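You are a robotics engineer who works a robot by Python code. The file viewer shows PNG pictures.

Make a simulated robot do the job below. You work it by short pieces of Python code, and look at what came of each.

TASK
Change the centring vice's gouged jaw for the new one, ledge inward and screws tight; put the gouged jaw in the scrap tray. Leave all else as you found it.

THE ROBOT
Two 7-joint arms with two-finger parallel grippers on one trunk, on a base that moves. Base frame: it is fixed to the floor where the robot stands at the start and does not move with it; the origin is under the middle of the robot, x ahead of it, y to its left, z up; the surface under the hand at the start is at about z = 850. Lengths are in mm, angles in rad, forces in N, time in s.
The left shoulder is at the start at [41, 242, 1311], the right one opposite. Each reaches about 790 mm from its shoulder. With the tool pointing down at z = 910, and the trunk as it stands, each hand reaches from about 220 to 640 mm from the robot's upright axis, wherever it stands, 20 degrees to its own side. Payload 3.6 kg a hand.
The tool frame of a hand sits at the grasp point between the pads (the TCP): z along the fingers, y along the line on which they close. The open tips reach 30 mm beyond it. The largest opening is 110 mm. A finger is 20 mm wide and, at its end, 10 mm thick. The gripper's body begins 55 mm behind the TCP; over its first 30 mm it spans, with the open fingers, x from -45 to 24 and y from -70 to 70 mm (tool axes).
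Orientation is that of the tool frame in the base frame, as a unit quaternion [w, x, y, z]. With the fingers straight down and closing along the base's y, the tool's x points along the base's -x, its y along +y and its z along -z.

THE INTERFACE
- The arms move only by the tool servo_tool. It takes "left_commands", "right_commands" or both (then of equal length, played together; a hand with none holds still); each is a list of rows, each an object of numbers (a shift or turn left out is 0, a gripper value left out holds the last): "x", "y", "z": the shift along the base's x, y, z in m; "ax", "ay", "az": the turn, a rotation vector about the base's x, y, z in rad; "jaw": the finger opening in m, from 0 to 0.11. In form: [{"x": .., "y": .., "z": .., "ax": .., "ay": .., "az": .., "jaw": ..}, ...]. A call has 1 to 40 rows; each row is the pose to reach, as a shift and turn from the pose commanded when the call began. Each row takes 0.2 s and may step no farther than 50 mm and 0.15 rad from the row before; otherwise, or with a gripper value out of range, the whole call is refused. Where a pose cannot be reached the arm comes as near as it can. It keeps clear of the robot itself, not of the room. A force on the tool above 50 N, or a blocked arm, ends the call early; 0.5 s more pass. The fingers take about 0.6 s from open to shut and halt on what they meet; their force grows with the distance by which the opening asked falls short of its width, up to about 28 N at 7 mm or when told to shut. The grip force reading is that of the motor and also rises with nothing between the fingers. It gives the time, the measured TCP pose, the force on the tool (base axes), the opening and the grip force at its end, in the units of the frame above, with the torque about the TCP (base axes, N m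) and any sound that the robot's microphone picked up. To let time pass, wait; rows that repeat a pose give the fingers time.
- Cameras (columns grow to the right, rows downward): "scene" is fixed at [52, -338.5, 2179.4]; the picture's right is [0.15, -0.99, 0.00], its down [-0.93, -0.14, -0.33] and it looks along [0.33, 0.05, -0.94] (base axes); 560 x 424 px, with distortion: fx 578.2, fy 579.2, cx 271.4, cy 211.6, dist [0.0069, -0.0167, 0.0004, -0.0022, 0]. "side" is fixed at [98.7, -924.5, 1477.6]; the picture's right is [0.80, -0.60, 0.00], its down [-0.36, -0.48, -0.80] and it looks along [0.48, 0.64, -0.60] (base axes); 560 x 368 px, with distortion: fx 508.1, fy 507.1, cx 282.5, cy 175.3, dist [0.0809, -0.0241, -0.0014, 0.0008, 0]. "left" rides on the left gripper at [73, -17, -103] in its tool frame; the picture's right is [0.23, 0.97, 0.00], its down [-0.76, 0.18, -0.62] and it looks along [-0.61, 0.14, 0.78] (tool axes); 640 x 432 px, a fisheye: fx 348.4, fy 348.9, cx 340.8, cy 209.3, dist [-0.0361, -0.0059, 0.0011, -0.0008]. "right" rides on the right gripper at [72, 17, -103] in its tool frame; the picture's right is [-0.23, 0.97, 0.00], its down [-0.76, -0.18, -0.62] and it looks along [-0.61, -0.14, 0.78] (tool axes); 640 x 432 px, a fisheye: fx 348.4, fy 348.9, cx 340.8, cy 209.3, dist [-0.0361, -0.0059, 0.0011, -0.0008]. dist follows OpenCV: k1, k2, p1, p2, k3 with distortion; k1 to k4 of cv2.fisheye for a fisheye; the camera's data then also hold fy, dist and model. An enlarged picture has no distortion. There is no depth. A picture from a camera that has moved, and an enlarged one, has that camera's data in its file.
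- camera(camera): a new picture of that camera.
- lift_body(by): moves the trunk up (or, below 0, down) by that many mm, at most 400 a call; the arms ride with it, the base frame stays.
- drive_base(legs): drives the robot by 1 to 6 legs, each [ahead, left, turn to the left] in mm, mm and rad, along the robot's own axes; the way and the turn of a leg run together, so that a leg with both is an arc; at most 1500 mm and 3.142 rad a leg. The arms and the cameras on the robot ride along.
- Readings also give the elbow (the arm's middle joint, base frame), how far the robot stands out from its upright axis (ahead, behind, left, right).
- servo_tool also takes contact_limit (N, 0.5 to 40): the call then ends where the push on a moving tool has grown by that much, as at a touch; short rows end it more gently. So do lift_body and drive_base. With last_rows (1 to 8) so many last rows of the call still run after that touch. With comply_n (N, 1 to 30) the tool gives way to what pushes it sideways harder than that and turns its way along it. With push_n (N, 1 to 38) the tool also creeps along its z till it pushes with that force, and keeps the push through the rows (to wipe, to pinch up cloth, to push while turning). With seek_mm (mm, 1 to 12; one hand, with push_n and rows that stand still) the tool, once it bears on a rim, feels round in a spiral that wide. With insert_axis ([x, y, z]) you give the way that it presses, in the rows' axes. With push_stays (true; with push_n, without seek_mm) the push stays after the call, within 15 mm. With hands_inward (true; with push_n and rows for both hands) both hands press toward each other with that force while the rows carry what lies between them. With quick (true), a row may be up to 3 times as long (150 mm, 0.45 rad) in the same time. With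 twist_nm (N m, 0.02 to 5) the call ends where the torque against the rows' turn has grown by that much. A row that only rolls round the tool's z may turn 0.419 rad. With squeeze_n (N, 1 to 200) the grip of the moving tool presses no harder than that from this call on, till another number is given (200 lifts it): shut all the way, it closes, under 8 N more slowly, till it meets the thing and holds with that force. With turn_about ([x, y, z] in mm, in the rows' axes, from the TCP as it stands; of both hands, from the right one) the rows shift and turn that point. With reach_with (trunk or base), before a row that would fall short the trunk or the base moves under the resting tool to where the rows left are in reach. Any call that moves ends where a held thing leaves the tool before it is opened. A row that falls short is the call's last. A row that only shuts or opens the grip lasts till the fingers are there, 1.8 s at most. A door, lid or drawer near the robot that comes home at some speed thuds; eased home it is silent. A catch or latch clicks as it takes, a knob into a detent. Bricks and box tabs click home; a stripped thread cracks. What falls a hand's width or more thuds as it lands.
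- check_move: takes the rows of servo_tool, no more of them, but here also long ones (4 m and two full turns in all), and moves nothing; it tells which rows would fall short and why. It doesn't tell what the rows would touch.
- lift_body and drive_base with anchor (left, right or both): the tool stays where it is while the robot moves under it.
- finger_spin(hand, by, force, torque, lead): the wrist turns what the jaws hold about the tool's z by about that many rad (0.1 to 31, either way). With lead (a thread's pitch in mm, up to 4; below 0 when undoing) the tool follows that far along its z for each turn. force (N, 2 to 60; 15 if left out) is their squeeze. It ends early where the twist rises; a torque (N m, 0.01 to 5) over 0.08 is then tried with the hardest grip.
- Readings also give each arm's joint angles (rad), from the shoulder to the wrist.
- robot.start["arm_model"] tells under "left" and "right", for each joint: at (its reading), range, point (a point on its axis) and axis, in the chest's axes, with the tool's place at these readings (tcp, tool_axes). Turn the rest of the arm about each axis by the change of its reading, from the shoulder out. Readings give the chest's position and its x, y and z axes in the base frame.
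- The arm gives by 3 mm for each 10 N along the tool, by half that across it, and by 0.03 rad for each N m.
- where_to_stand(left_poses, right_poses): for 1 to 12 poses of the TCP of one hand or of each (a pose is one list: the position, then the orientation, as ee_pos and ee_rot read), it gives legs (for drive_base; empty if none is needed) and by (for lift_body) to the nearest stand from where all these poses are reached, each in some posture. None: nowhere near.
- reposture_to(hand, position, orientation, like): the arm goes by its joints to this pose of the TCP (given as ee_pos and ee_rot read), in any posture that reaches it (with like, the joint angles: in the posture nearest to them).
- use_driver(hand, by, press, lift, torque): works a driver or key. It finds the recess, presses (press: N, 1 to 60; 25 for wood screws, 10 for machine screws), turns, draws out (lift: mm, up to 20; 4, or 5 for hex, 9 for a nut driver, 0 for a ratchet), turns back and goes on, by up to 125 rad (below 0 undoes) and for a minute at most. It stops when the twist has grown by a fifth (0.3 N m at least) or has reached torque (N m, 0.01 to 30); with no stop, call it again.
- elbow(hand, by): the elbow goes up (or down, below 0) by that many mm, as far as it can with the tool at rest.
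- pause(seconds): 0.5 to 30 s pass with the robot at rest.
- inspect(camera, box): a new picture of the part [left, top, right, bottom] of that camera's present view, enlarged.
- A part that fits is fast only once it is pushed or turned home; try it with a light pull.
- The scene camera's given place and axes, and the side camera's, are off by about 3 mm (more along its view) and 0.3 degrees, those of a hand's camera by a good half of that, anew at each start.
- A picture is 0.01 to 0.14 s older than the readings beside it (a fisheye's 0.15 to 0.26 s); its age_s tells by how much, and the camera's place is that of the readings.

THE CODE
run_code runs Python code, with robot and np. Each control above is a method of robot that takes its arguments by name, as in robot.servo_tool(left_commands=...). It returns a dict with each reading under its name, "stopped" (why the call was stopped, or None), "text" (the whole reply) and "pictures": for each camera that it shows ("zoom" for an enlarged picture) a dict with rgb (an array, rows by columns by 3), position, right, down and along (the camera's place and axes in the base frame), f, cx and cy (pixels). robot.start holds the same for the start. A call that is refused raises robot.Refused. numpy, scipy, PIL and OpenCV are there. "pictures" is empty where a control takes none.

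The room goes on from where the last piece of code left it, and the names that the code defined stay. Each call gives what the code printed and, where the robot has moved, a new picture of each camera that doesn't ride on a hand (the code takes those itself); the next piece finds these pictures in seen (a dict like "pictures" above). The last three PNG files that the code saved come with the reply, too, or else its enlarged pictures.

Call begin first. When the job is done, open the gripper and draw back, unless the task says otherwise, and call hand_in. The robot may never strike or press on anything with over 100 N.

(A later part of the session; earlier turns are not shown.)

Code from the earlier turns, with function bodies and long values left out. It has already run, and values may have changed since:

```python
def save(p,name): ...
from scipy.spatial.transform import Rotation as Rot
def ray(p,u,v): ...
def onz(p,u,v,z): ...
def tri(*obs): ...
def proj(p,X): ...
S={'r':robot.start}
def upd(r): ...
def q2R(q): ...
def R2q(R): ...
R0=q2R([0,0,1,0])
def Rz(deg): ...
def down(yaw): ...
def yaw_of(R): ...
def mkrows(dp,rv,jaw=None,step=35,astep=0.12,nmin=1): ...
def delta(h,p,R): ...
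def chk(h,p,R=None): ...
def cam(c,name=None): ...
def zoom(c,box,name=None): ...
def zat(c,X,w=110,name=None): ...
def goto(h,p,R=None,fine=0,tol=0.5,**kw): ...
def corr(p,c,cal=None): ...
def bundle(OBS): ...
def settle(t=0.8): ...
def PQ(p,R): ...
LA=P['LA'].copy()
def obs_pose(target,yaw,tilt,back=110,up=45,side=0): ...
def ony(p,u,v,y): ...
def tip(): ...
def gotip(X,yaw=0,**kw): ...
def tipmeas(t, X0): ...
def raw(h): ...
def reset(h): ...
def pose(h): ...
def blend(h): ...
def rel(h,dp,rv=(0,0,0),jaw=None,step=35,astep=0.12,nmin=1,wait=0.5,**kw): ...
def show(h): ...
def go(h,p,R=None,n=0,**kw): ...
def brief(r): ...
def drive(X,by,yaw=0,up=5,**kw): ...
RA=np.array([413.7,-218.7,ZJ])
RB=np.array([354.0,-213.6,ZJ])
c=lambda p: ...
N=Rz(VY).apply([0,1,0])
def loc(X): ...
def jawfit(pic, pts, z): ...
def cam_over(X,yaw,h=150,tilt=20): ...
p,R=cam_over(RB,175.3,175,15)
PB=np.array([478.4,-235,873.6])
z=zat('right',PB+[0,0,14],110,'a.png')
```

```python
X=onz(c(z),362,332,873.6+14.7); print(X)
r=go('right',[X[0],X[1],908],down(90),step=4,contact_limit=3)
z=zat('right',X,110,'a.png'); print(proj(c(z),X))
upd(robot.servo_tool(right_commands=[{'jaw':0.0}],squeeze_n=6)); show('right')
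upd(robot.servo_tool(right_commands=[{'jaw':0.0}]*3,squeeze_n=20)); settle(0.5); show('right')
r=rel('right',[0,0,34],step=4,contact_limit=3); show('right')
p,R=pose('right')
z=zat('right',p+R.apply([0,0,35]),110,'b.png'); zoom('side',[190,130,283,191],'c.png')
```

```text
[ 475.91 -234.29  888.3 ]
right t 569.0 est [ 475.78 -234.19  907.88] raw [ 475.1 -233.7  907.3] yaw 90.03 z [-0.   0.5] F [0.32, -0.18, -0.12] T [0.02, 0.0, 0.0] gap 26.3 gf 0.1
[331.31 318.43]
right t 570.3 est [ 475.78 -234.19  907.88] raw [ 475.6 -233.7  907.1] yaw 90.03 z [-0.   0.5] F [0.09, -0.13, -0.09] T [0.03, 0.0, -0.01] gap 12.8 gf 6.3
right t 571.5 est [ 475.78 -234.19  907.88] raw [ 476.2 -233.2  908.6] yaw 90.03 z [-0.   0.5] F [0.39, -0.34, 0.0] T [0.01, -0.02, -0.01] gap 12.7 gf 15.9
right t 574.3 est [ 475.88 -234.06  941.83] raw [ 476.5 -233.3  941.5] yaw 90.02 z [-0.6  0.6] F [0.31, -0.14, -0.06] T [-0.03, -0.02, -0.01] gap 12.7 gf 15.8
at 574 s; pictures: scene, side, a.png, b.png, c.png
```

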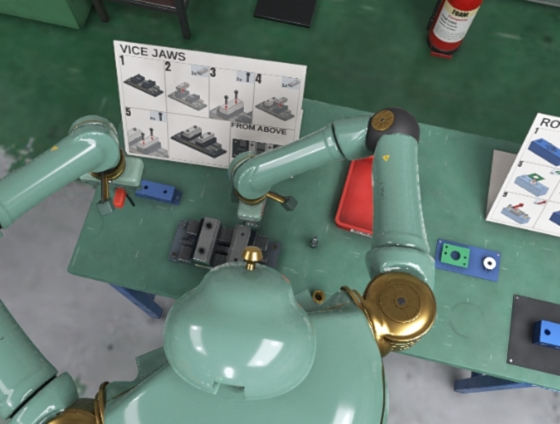

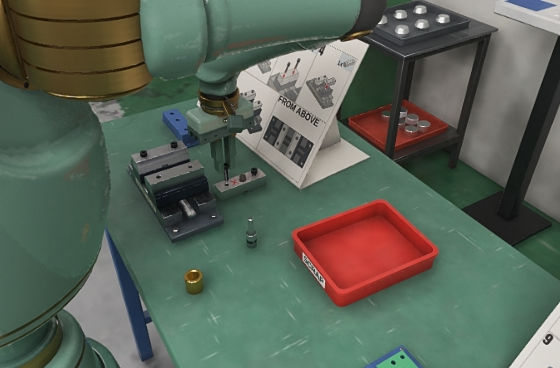

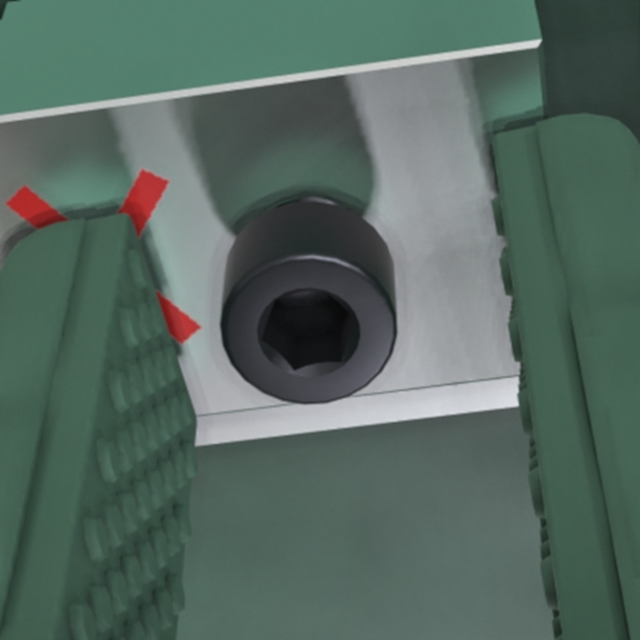

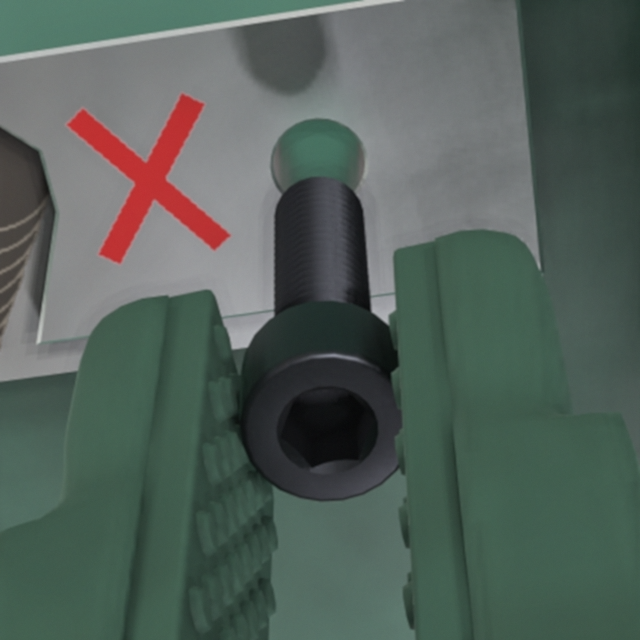

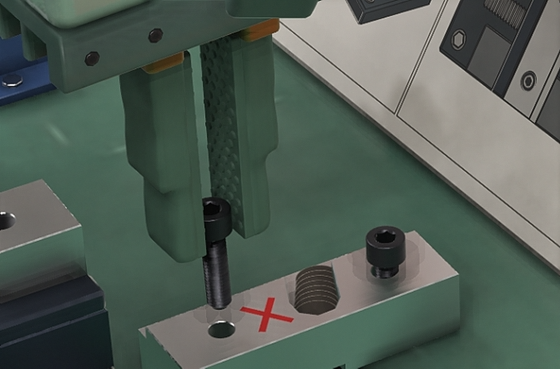

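```python
def intool(pic,u,v,zv):
    p,R=pic['tcp']; return R.inv().apply(onz(c(pic),u,v,zv)-p)
REFH=intool(z,319,165,875.3); print(REFH)
go('right',[476,-234,1012],down(90),step=20)
go('right',[RB[0],RB[1],1012],down(90),step=25)
go('right',[RB[0],RB[1],1002.4],down(90),step=10)
p,R=pose('right')
z=zat('right',p+R.apply([0,0,35]),110,'a.png'); zoom('side',[125,120,218,181],'b.png')
```

```text
[-0.03 -0.5  66.53]
right t 576.1 est [ 476.   -233.87 1012.07] raw [ 476.  -233.6 1012.2] yaw 90.00 z [-1.4  0.5] F [0.03, -0.02, -0.44] T [0.0, 0.0, -0.04] gap 12.7 gf 15.5
right t 578.0 est [ 353.83 -214.23 1011.87] raw [ 353.5 -215.5 1011.6] yaw 90.00 z [-0.5 -0.5] F [-0.45, -0.51, 0.04] T [0.02, 0.04, -0.01] gap 12.7 gf 15.8
right t 579.1 est [ 353.95 -213.47 1002.45] raw [ 353.8 -213.1 1002.6] yaw 90.00 z [-0.4 -0.4] F [-0.14, 0.21, -0.54] T [-0.03, 0.01, -0.08] gap 12.7 gf 15.7
at 579 s; pictures: scene, side, a.png, b.png
```

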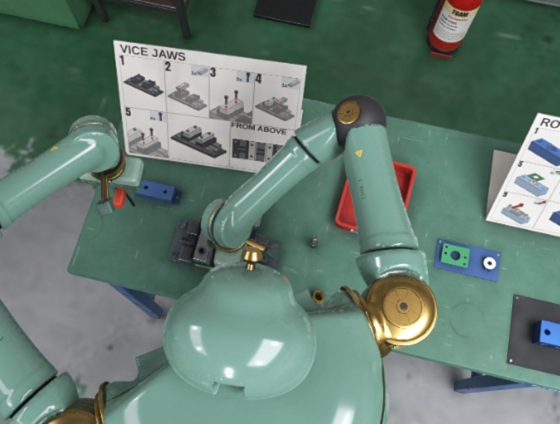

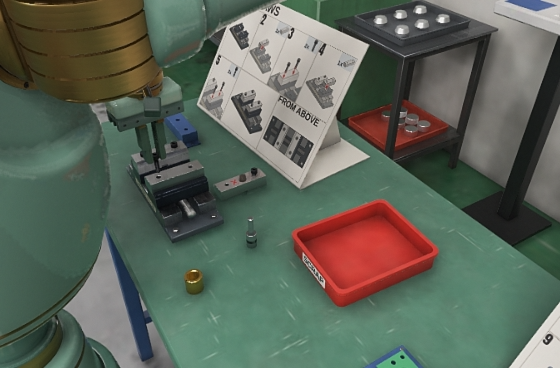

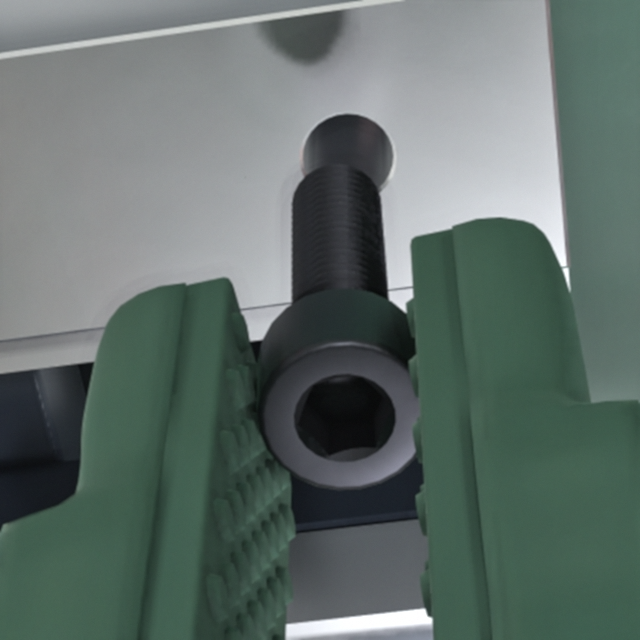

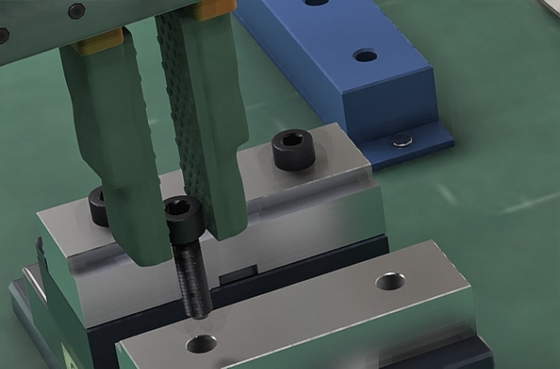

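```python
def cam(c_,name=None):
    p=robot.camera(camera=c_)['pictures'][c_]
    if c_ in('left','right'): p['tcp']=raw(c_); p['est']=pose(c_)
    if name: save(p,name)
    return p
def zoom(c_,box,name=None):
    p=robot.inspect(camera=c_,box=[int(round(b)) for b in box])['pictures']['zoom']
    if c_ in('left','right'): p['tcp']=raw(c_); p['est']=pose(c_)
    if name: save(p,name)
    return p
_corr=corr
def ce(p,h='right'):
    q=_corr(p,h)
    if 'est' in p:
        D=p['est'][1]*p['tcp'][1].inv()
        q['position']=p['est'][0]+D.apply(q['position']-p['tcp'][0])
        for k in('right','down','along'): q[k]=D.apply(q[k])
    return q
c=ce
SB=[278,85,388,195]
rel('right',[-0.75,0.7,0])
rel('right',[0,0,-6],step=3)
z=zoom('right',SB,'a.png')
r=rel('right',[0,0,-8],step=0.7,contact_limit=2.5); show('right')
z=zoom('right',SB,'b.png'); zoom('side',[125,120,218,181],'c.png')
```

```text
right t 584.8 est [ 353.07 -212.37  988.51] raw [ 352.9 -211.9  988.6] yaw 90.00 z [-0.8 -0.8] F [0.16, -0.17, -0.09] T [-0.03, 0.03, 0.0] gap 12.7 gf 15.5
at 585 s; pictures: scene, side, a.png, b.png, c.png
```

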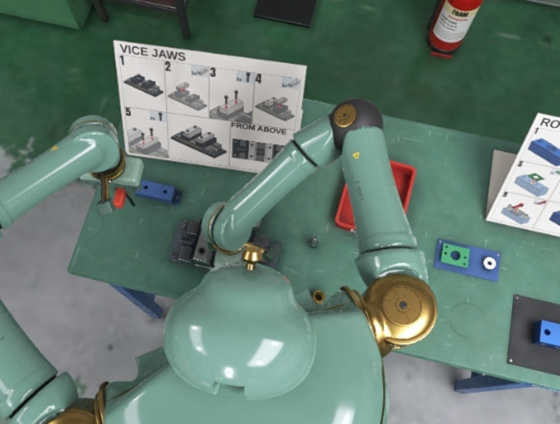

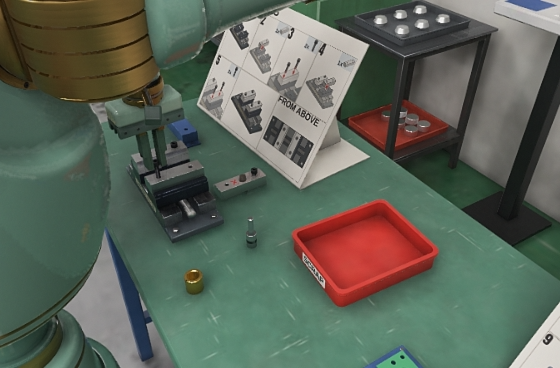

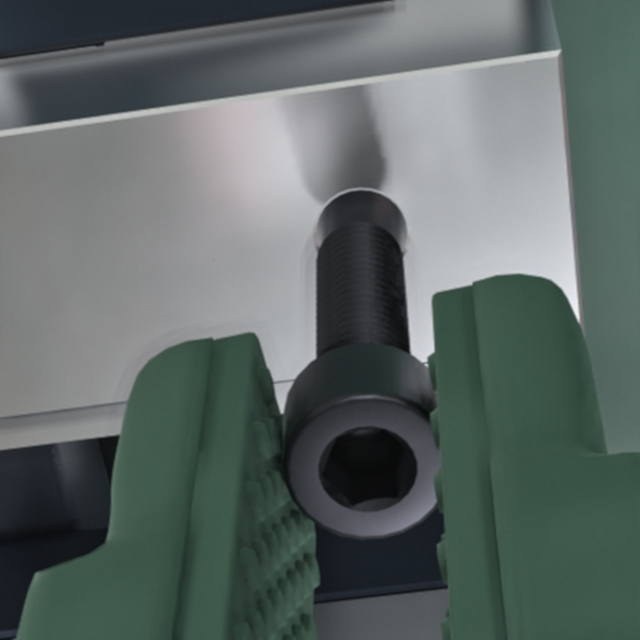

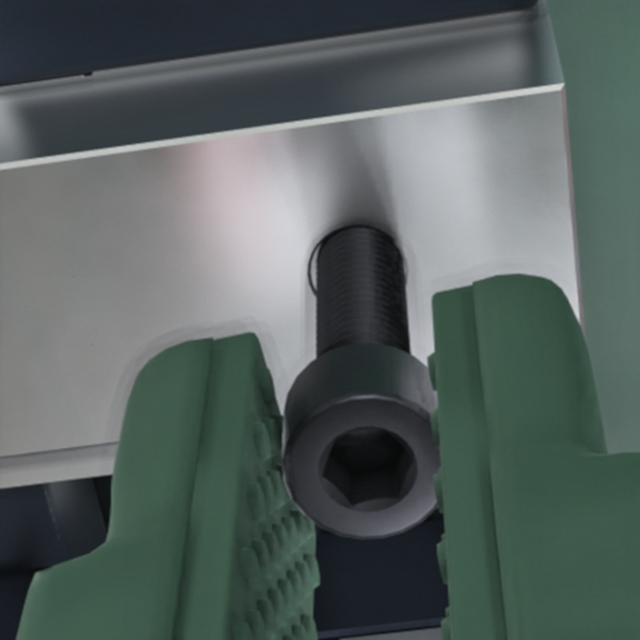

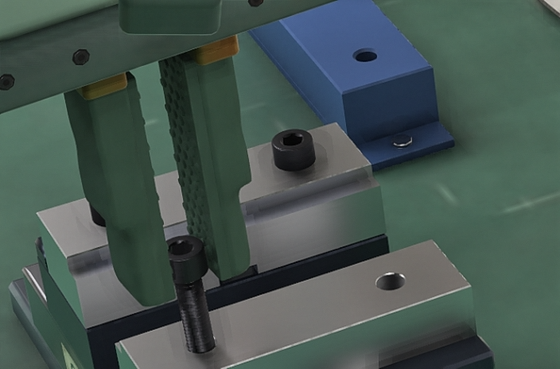

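```python
rel('right',[0.3,-0.2,0])
r=rel('right',[0,0,-23],step=1,contact_limit=2.5); settle(0.5); show('right')
z=zoom('right',SB,'a.png')
```

```text
!! stopped in row 23 (right hand): the force on the tool changed by as much as was asked; the commanded pose now lies on the row's line, as far along as the tool got []
right t 591.4 est [ 354.1 -212.9  967.3] raw [ 354.1 -212.9  967.3] yaw 90.00 z [ 1.4 -1.4] F [1.77, -0.25, -1.36] T [-0.02, -0.04, 0.02] gap 12.6 gf 15.8
at 591 s; pictures: scene, side, a.png
```

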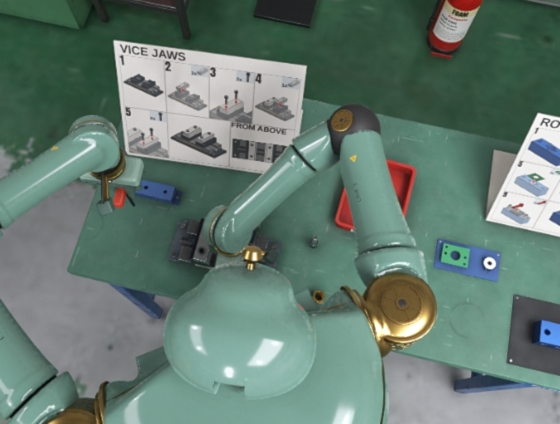

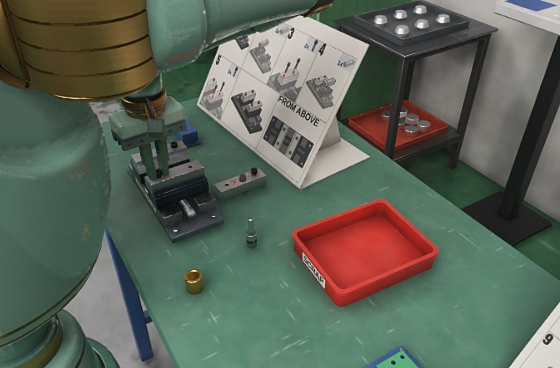

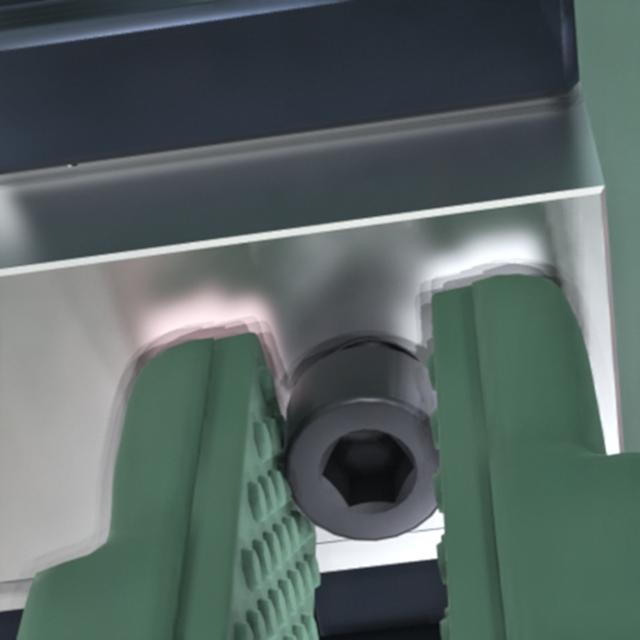

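```python
rel('right',[0.5,0,-0.3])
zs0=zoom('side',[125,130,218,191])
r=upd(robot.finger_spin(hand='right',by=8,force=12,lead=1.25)); reset('right'); brief(r); show('right'); print(r['right_joint angles'])
z=zoom('right',SB,'a.png'); zs1=zoom('side',[125,130,218,191],'b.png')
```

```text
> fingers rolled: 7.994
  > strokes: 4
right t 625.2 est [ 353.3 -213.7  965.1] raw [ 353.3 -213.7  965.1] yaw 171.74 z [0.1 2. ] F [0.25, 0.1, -0.35] T [0.03, 0.0, -0.01] gap 21.2 gf 0.0
[1.607, 0.304, -2.147, 2.075, 1.597, -1.269, -0.258]
at 625 s; pictures: scene, side, a.png, b.png
```

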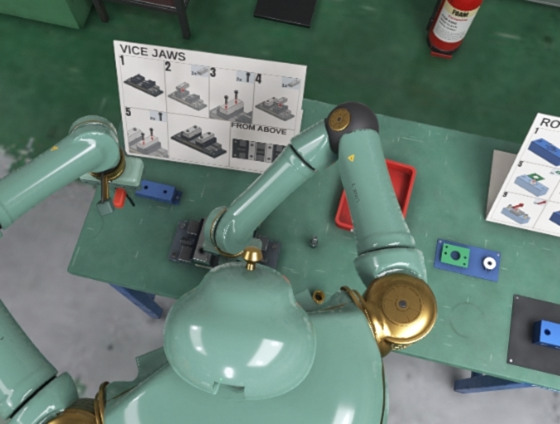

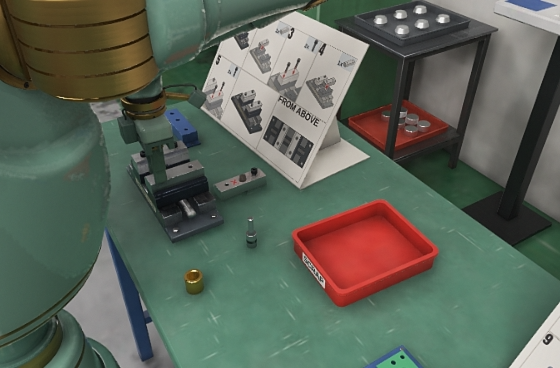

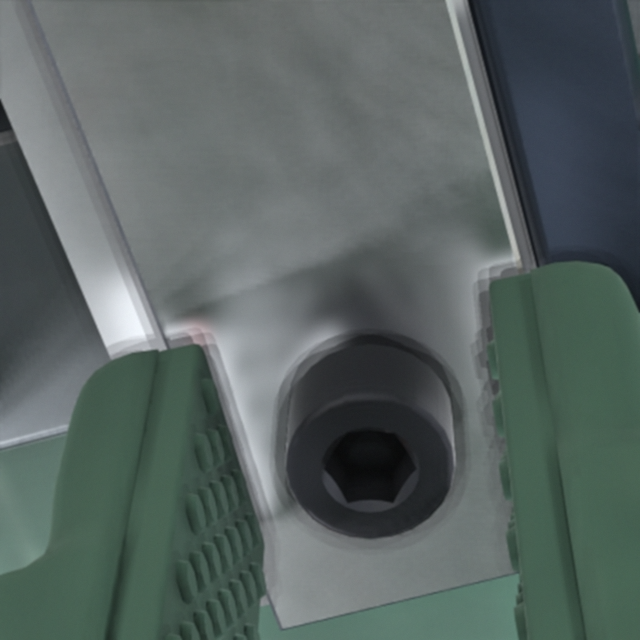

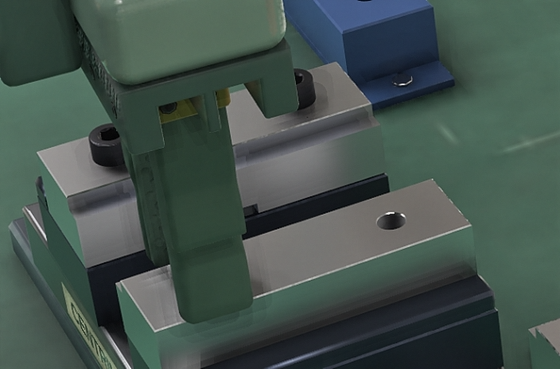

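```python
rel('right',[0,0,45],step=15,jaw=26)
zoom('side',[125,130,218,191],'a.png')
PA=np.array([475.9+59.8,-234.2-4.9,873.6])
go('right',[450,-235,1012],down(90))
go('right',[PA[0],PA[1],985],down(90))
go('right',[PA[0],PA[1],930],down(90),step=15,contact_limit=4)
z=zoom('right',SB,'b.png'); print(proj(c(z),PA+[0,0,14.7])); print(S['r']['right_elbow'])
```

```text
right t 630.1 est [ 449.73 -234.87 1011.93] raw [ 449.2 -234.6 1011.8] yaw 89.89 z [2.4 0.5] F [0.0, -0.41, 0.07] T [-0.03, -0.01, 0.01] gap 26.4 gf 0.1
right t 631.5 est [ 535.6  -238.87  984.7 ] raw [ 535.4 -238.4  984.1] yaw 89.89 z [ 0.5 -1.4] F [-0.41, 0.0, 0.15] T [-0.02, -0.01, 0.0] gap 26.4 gf 0.1
right t 634.5 est [ 535.75 -239.32  930.1 ] raw [ 535.9 -240.   930.4] yaw 90.04 z [ 0.4 -0.4] F [-0.39, -0.18, 0.13] T [-0.02, -0.01, -0.03] gap 26.4 gf 0.1
[363.62 339.34]
[525.5, -474.0, 1292.7]
at 635 s; pictures: scene, side, a.png, b.png
```

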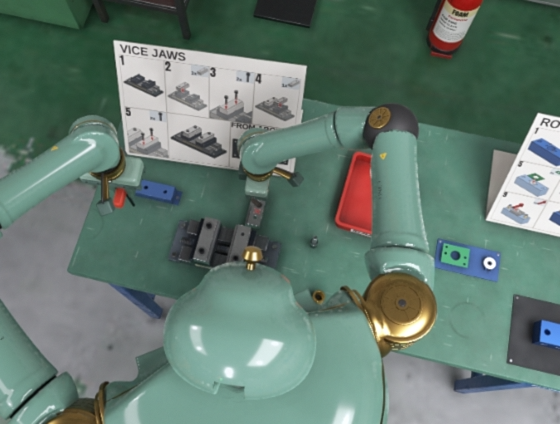

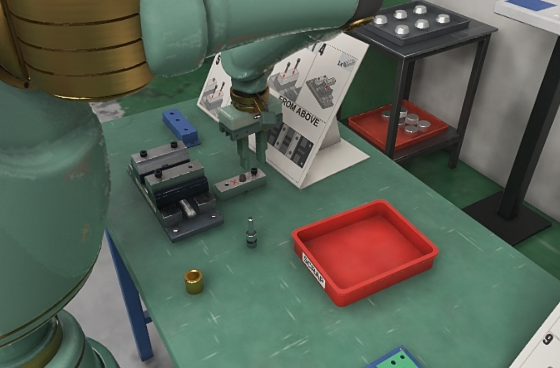

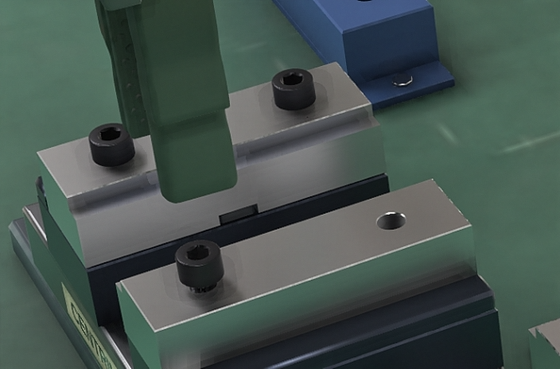

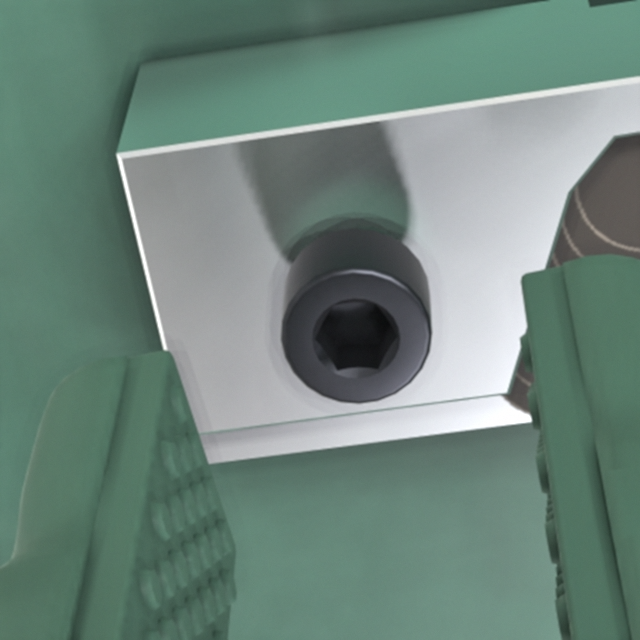

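```python
X=onz(c(z),356,336,873.6+14.7); print(X)
r=go('right',[X[0],X[1],908.5],down(90),step=4,contact_limit=3)
upd(robot.servo_tool(right_commands=[{'jaw':0.0}],squeeze_n=6)); show('right')
upd(robot.servo_tool(right_commands=[{'jaw':0.0}]*3,squeeze_n=20)); settle(0.5); show('right')
r=rel('right',[0,0,34],step=4,contact_limit=3); show('right')
zref=zoom('right',SB,'a.png'); ZUP=pose('right')[0][2]+60.6
if not r['stopped']:
    go('right',[X[0]-10,X[1],1012],down(90),step=20)
    go('right',[RA[0]-0.4,RA[1]+0.6,1012],down(90),step=25)
    go('right',[RA[0]-0.4,RA[1]+0.6,ZUP],down(90),step=10)
    z=zoom('right',SB,'b.png'); zoom('side',[125,120,218,181],'c.png')
```

```text
[ 536.26 -239.56  888.3 ]
right t 636.9 est [ 536.37 -239.43  908.64] raw [ 536.8 -238.9  909.2] yaw 90.00 z [ 0.6 -0.6] F [0.01, 0.1, 0.01] T [-0.02, -0.01, 0.01] gap 26.4 gf 0.0
right t 638.0 est [ 536.37 -239.43  908.64] raw [ 534.7 -240.   909.4] yaw 90.00 z [ 0.6 -0.6] F [0.19, 0.01, -0.02] T [0.01, 0.04, 0.02] gap 12.7 gf 3.9
right t 639.6 est [ 536.37 -239.43  908.64] raw [ 534.9 -240.3  909.9] yaw 90.00 z [ 0.6 -0.6] F [-0.41, 0.04, -0.55] T [0.0, -0.03, 0.02] gap 12.1 gf 16.6
right t 642.3 est [ 536.56 -239.51  942.6 ] raw [ 537.5 -239.9  942.4] yaw 90.04 z [ 0.5 -0.9] F [0.31, -0.17, -0.28] T [0.03, 0.01, -0.04] gap 12.1 gf 16.6
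right t 644.1 est [ 526.04 -240.07 1012.27] raw [ 525.6 -241.1 1012.8] yaw 90.05 z [ 0.5 -0.5] F [-0.12, 0.06, -0.46] T [0.0, 0.01, 0.0] gap 12.1 gf 16.8
right t 646.1 est [ 413.13 -218.23 1011.87] raw [ 412.8 -218.5 1011.6] yaw 90.05 z [ 0.5 -0.5] F [0.07, 0.35, -0.29] T [-0.03, -0.01, 0.0] gap 12.1 gf 16.9
right t 647.1 est [ 413.23 -217.93 1003.08] raw [ 413.  -217.4 1002.7] yaw 90.04 z [ 0.4 -0.4] F [-0.15, -0.23, -0.27] T [0.01, 0.02, -0.02] gap 12.1 gf 16.8
at 647 s; pictures: scene, side, a.png, b.png, c.png
```

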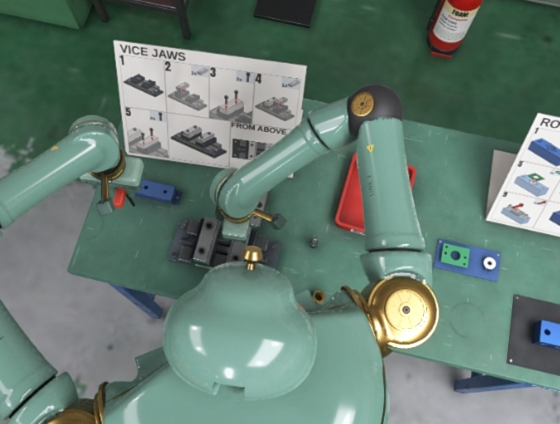

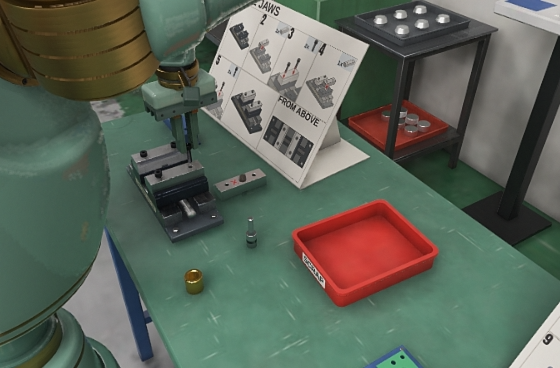

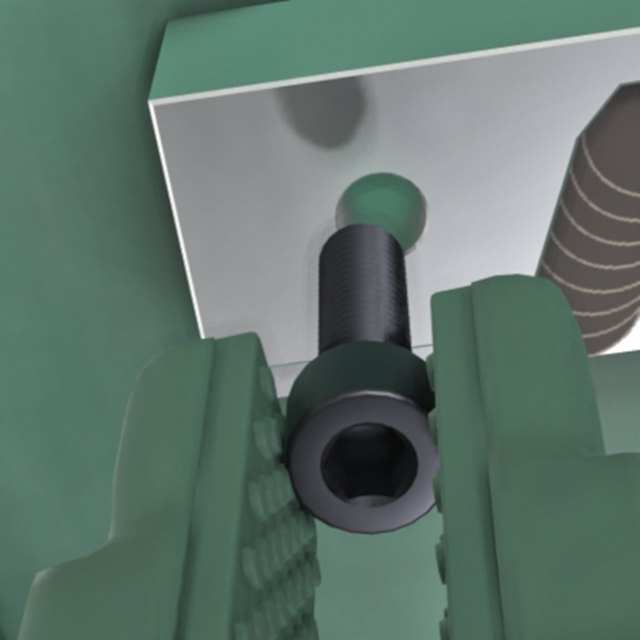

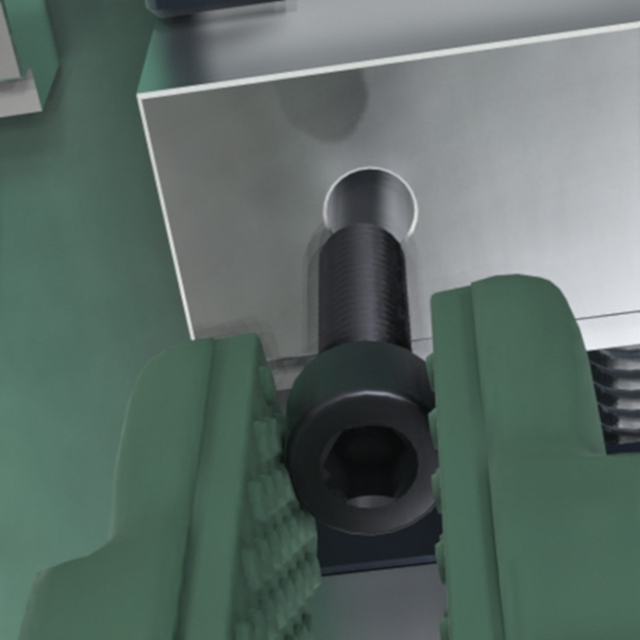

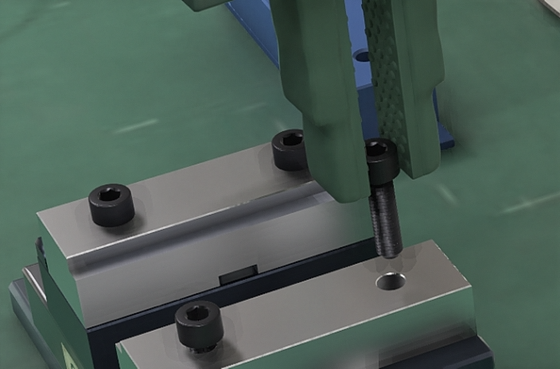

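```python
rel('right',[-0.8,0.1,0])
rel('right',[0,0,-6],step=3); show('right')
z=zoom('right',SB,'a.png'); zoom('side',[125,120,218,181],'b.png')
```

```text
right t 649.1 est [ 412.63 -217.63  997.08] raw [ 413.8 -217.3  997. ] yaw 90.08 z [ 0.7 -0.7] F [-0.17, 0.33, -0.24] T [0.03, -0.03, 0.0] gap 12.1 gf 16.6
at 649 s; pictures: scene, side, a.png, b.png
```

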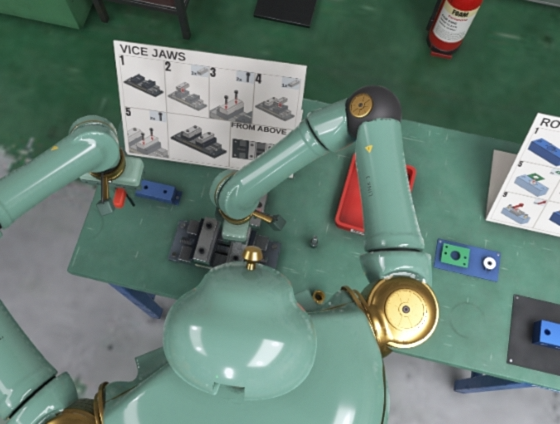

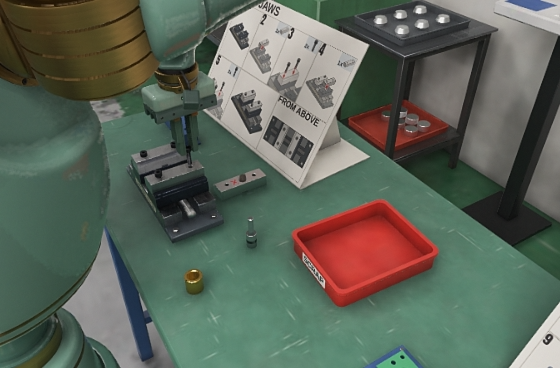

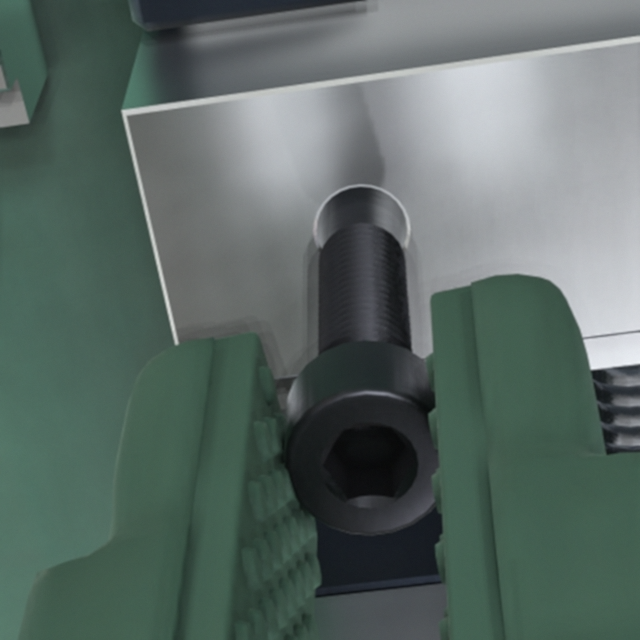

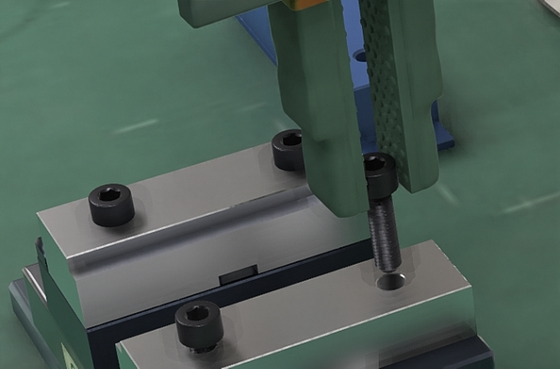

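```python
rel('right',[0.3,-0.2,0])
r=rel('right',[0,0,-8],step=0.7,contact_limit=2.5); show('right')
if not r['stopped']:
    r=rel('right',[0,0,-23],step=1,contact_limit=2.5); settle(0.5); show('right')
z=zoom('right',SB,'a.png')
```

```text
right t 653.5 est [ 413.09 -217.82  989.05] raw [ 413.4 -217.5  989. ] yaw 90.10 z [ 0.9 -0.9] F [0.08, 0.21, 0.62] T [-0.01, 0.02, 0.01] gap 12.1 gf 16.9
!! stopped in row 23 (right hand): the force on the tool changed by as much as was asked; the commanded pose now lies on the row's line, as far along as the tool got []
right t 659.1 est [ 414.2 -218.3  967.4] raw [ 414.2 -218.3  967.4] yaw 90.16 z [2.8 0. ] F [2.72, -0.35, 0.35] T [0.05, -0.02, 0.02] gap 12.2 gf 16.7
at 659 s; pictures: scene, side, a.png
```

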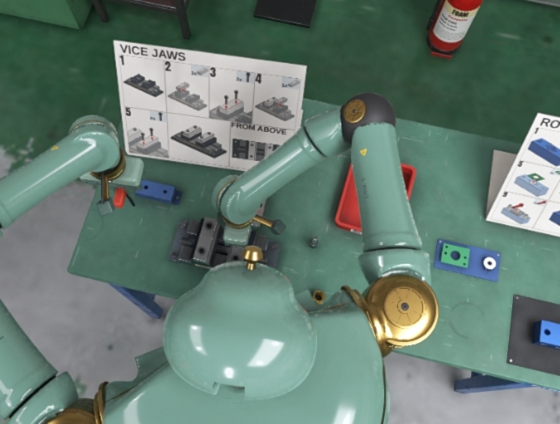

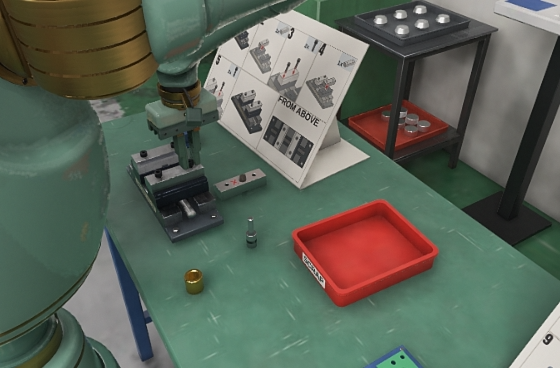

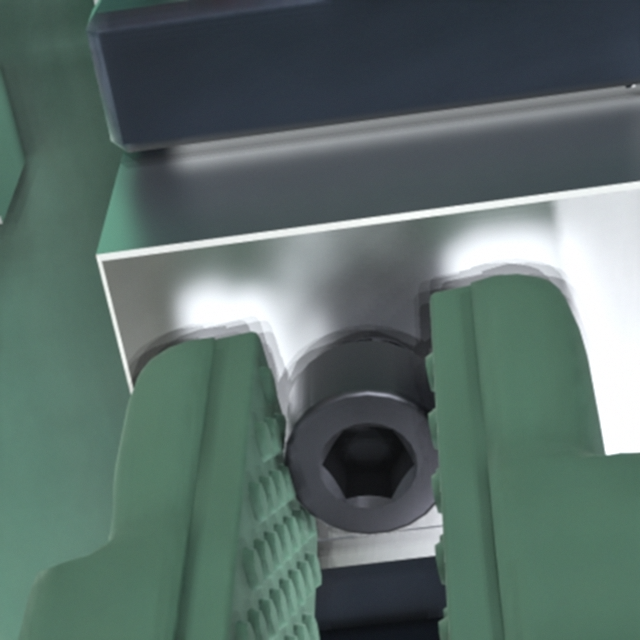

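```python
rel('right',[0.7,0,-0.3])
r=upd(robot.finger_spin(hand='right',by=8,force=12,lead=1.25)); reset('right'); brief(r); show('right'); print(r['right_joint angles'])
z=zoom('right',SB,'a.png')
rel('right',[0,0,45],step=15,jaw=26); show('right')
zs1=zoom('side',[125,130,218,191],'b.png')
```

```text
> fingers rolled: 7.994
  > strokes: 4
right t 685.1 est [ 413.8 -220.3  966.2] raw [ 413.8 -220.3  966.2] yaw -9.06 z [ 6.  -0.5] F [-0.3, -0.18, -0.3] T [0.01, 0.0, 0.02] gap 21.4 gf 0.1
[1.637, 0.401, -2.175, 1.97, 1.646, -1.201, 2.655]
right t 686.6 est [ 413.4  -218.8  1010.95] raw [ 413.  -217.3 1010.7] yaw -9.06 z [ 6.  -0.5] F [-0.17, -0.27, 0.34] T [0.0, -0.02, 0.0] gap 26.3 gf 0.0
at 687 s; pictures: scene, side, a.png, b.png
```

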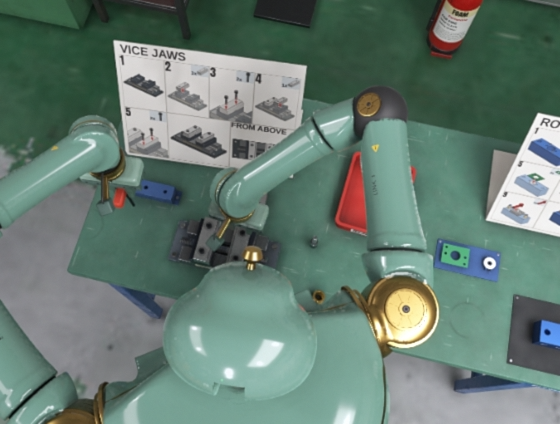

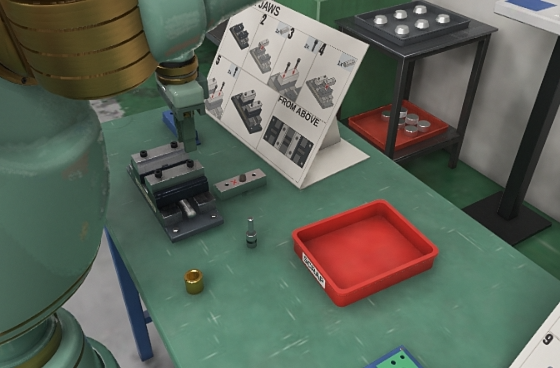

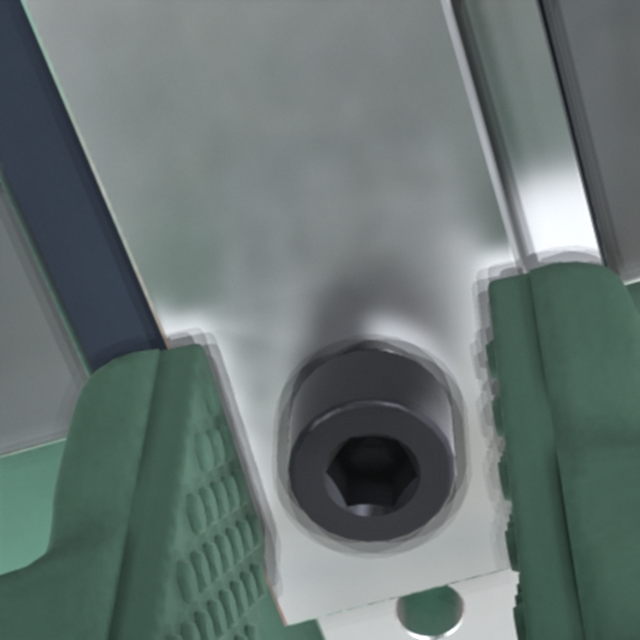

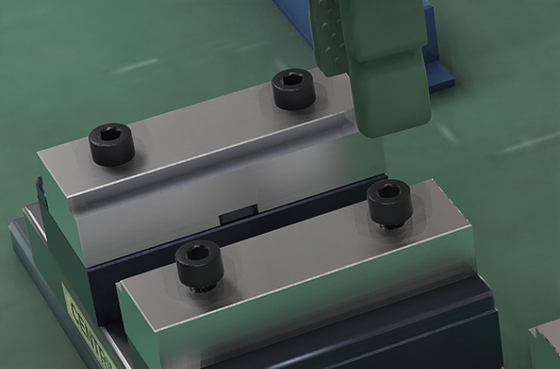

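```python
go('right',[415,-260,1020],down(60),jaw=110)
p,R=obs_pose(LA,90,30)
go('right',p+[5,0,0],R)
print(S['r']['right_elbow'],S['r']['right_joint angles'])
reset('left')
gotip(LA+[0,60,60],0)
gotip(LA+[0,0,40],0)
gotip(LA+[0,0,9],0,n=1,step=10)
t=zat('right',LA+[0,0,5],110,'a.png'); print(proj(c(t),tip()),proj(c(t),LA+[0,0,3]))
kg=zoom('left',[250,50,470,270],'b.png')
```

```text
right t 689.7 est [ 414.83 -260.23 1019.9 ] raw [ 414.5 -260.7 1019.7] yaw 60.00 z [-0.3  0.6] F [-0.13, 0.15, 0.37] T [-0.04, 0.02, -0.01] gap 109.9 gf 0.0
right t 692.2 est [ 419.18 -328.85  988.94] raw [ 419.  -328.9  989.1] yaw 90.05 z [  0.8 498.3] F [-0.3, 0.02, -0.12] T [0.05, 0.04, -0.01] gap 109.9 gf 0.1
[470.4, -672.8, 1289.8] [1.477, 1.187, -2.166, 2.389, 0.904, -0.77, 0.674]
left t 694.1 est [ 416.63 -158.36 1102.08] raw [ 417.  -157.6 1102. ] yaw 0.06 z [-2. -3.] F [-0.32, 0.0, -0.34] T [-0.04, 0.0, 0.02] gap 17.0 gf 27.8
tip [ 414.44 -158.36 1003.79]
left t 695.4 est [ 416.44 -219.41 1082.51] raw [ 416.8 -220.  1083.2] yaw -0.00 z [0.7 2. ] F [0.29, -0.04, -0.35] T [0.01, -0.01, 0.03] gap 17.0 gf 27.7
tip [ 414.51 -218.92  984.21]
left t 697.8 est [ 416.21 -219.52 1051.13] raw [ 416.  -221.1 1051. ] yaw -0.00 z [0.4 1.2] F [-0.11, -0.36, -0.44] T [0.0, 0.0, -0.01] gap 17.0 gf 27.9
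tip [ 414.25 -219.1   952.83]
[318.11 339.1 ] [311.16 295.93]
at 698 s; pictures: scene, side, a.png, b.png
```

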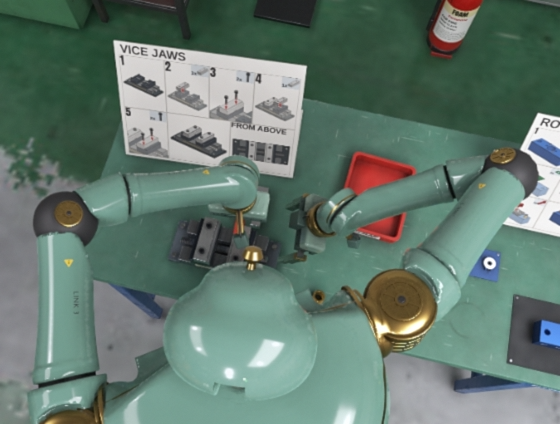

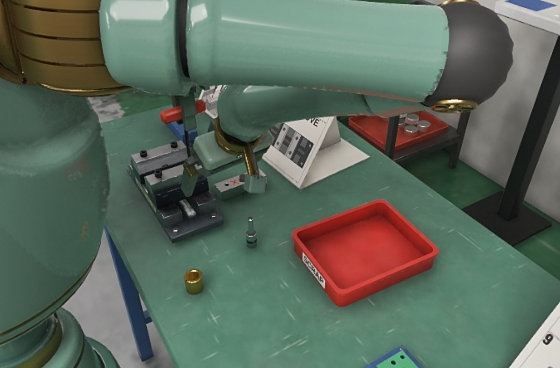

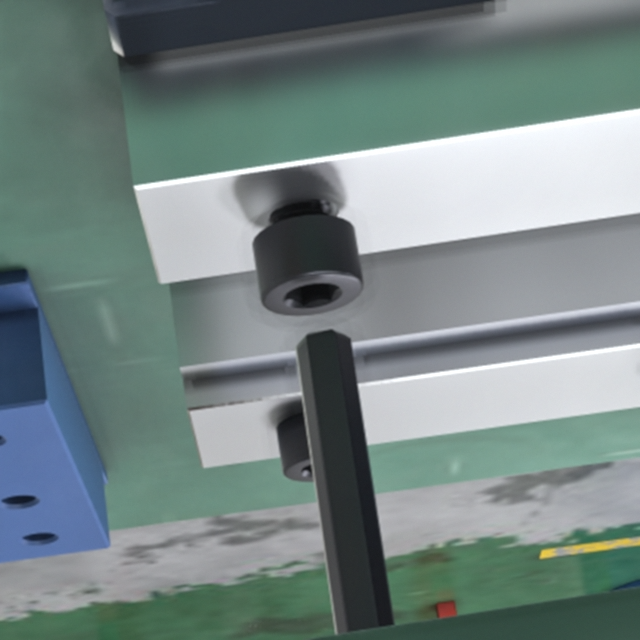

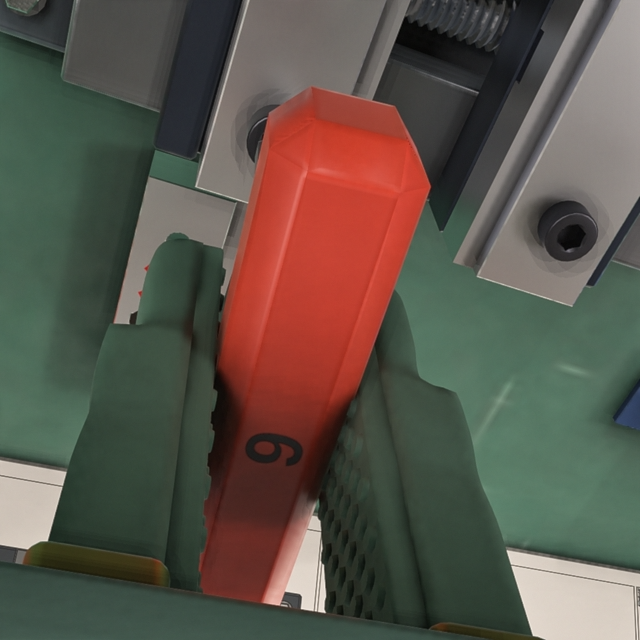

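```python
TIP=np.array([2.6,0.3,98.3])
rel('left',[0.6,0.2,0])
r=upd(robot.use_driver(hand='left',by=25,press=10,lift=5)); reset('left'); brief(r); show('left'); print(tip())
t=zat('right',LA+[0,0,5],110,'a.png')
```

```text
> turned: 8.063
left t 760.9 est [ 413.4 -217.8 1043.8] raw [ 413.4 -217.8 1043.8] yaw 113.92 z [-19.2  29.2] F [0.4, 0.2, 0.2] T [0.01, 0.01, 0.0] gap 17.0 gf 27.8
[ 412.29 -217.43  945.47]
at 761 s; pictures: scene, side, a.png
```

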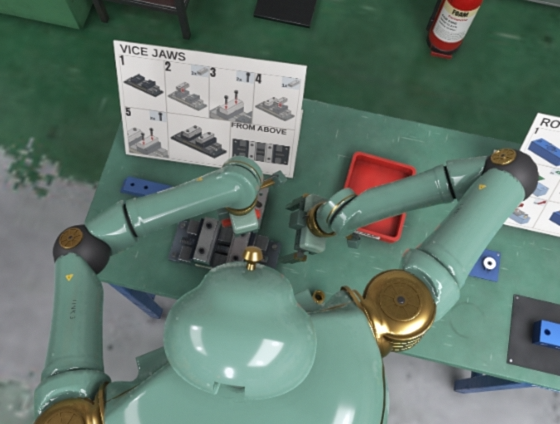

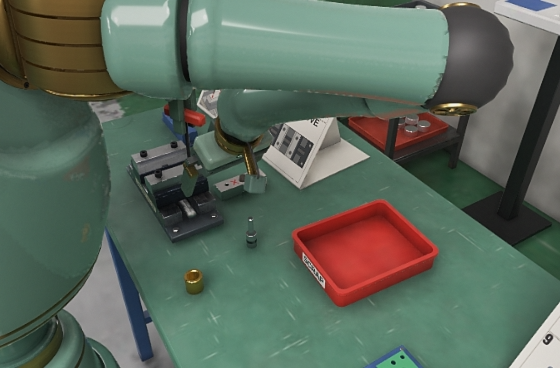

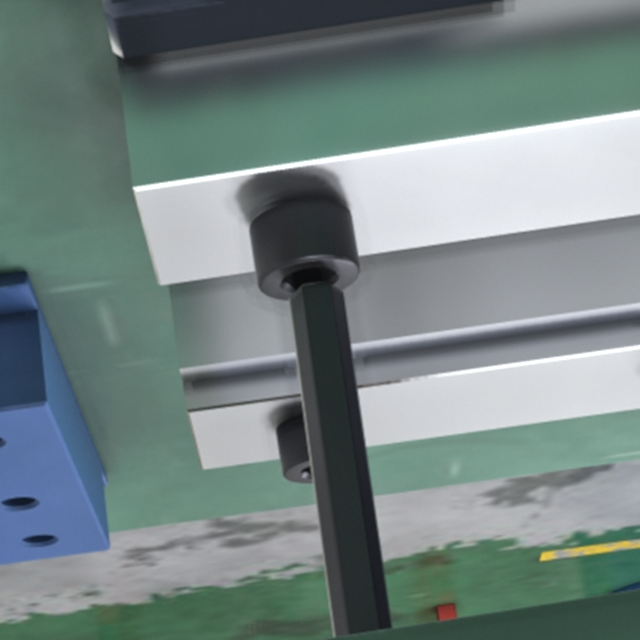

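```python
def unwind(X,up=10):
    j=S['r']['left_joint angles']; print('j',j)
    cur=tip(); rel('left',[0,0,X[2]+up-cur[2]],step=5,wait=0.3)
    y=yaw_of(pose('left')[1])
    # j7 is about 1.5 at yaw 0 and grows with the yaw
    yt=np.degrees(j[6]-1.4); k=round((yt-y)/360); y=y+360*k; print('true yaw',y)
    n=int(np.ceil(abs(y)/100))
    for i in range(1,n): gotip(np.array(X)+[0,0,up],y*(1-i/n))
    gotip(np.array(X)+[0,0,up],0)
unwind(LA)
r=drive(LA+[0,0,1],25)
t=zat('right',LA+[0,0,5],110,'a.png')
```

```text
j [1.316, -0.096, -1.534, 1.522, 1.943, -2.033, -2.539]
Traceback (most recent call last):
  File "code70", line 11, in <module>
    unwind(LA)
    ~~~~~~^^^^
  File "code70", line 4, in unwind
    cur=tip(); rel('left',[0,0,X[2]+up-cur[2]],step=5,wait=0.3)
               ~~~^^^^^^^^^^^^^^^^^^^^^^^^^^^^^^^^^^^^^^^^^^^^^
  File "code31", line 17, in rel
    if wait: settle(wait)
             ~~~~~~^^^^^^
  File "code14", line 2, in settle
    def settle(t=0.8): upd(robot.pause(seconds=t))
                           ~~~~~~~~~~~^^^^^^^^^^^
Refused: 0.3 is not a number from 0.5 to 30
at 762 s; pictures: scene, side
```

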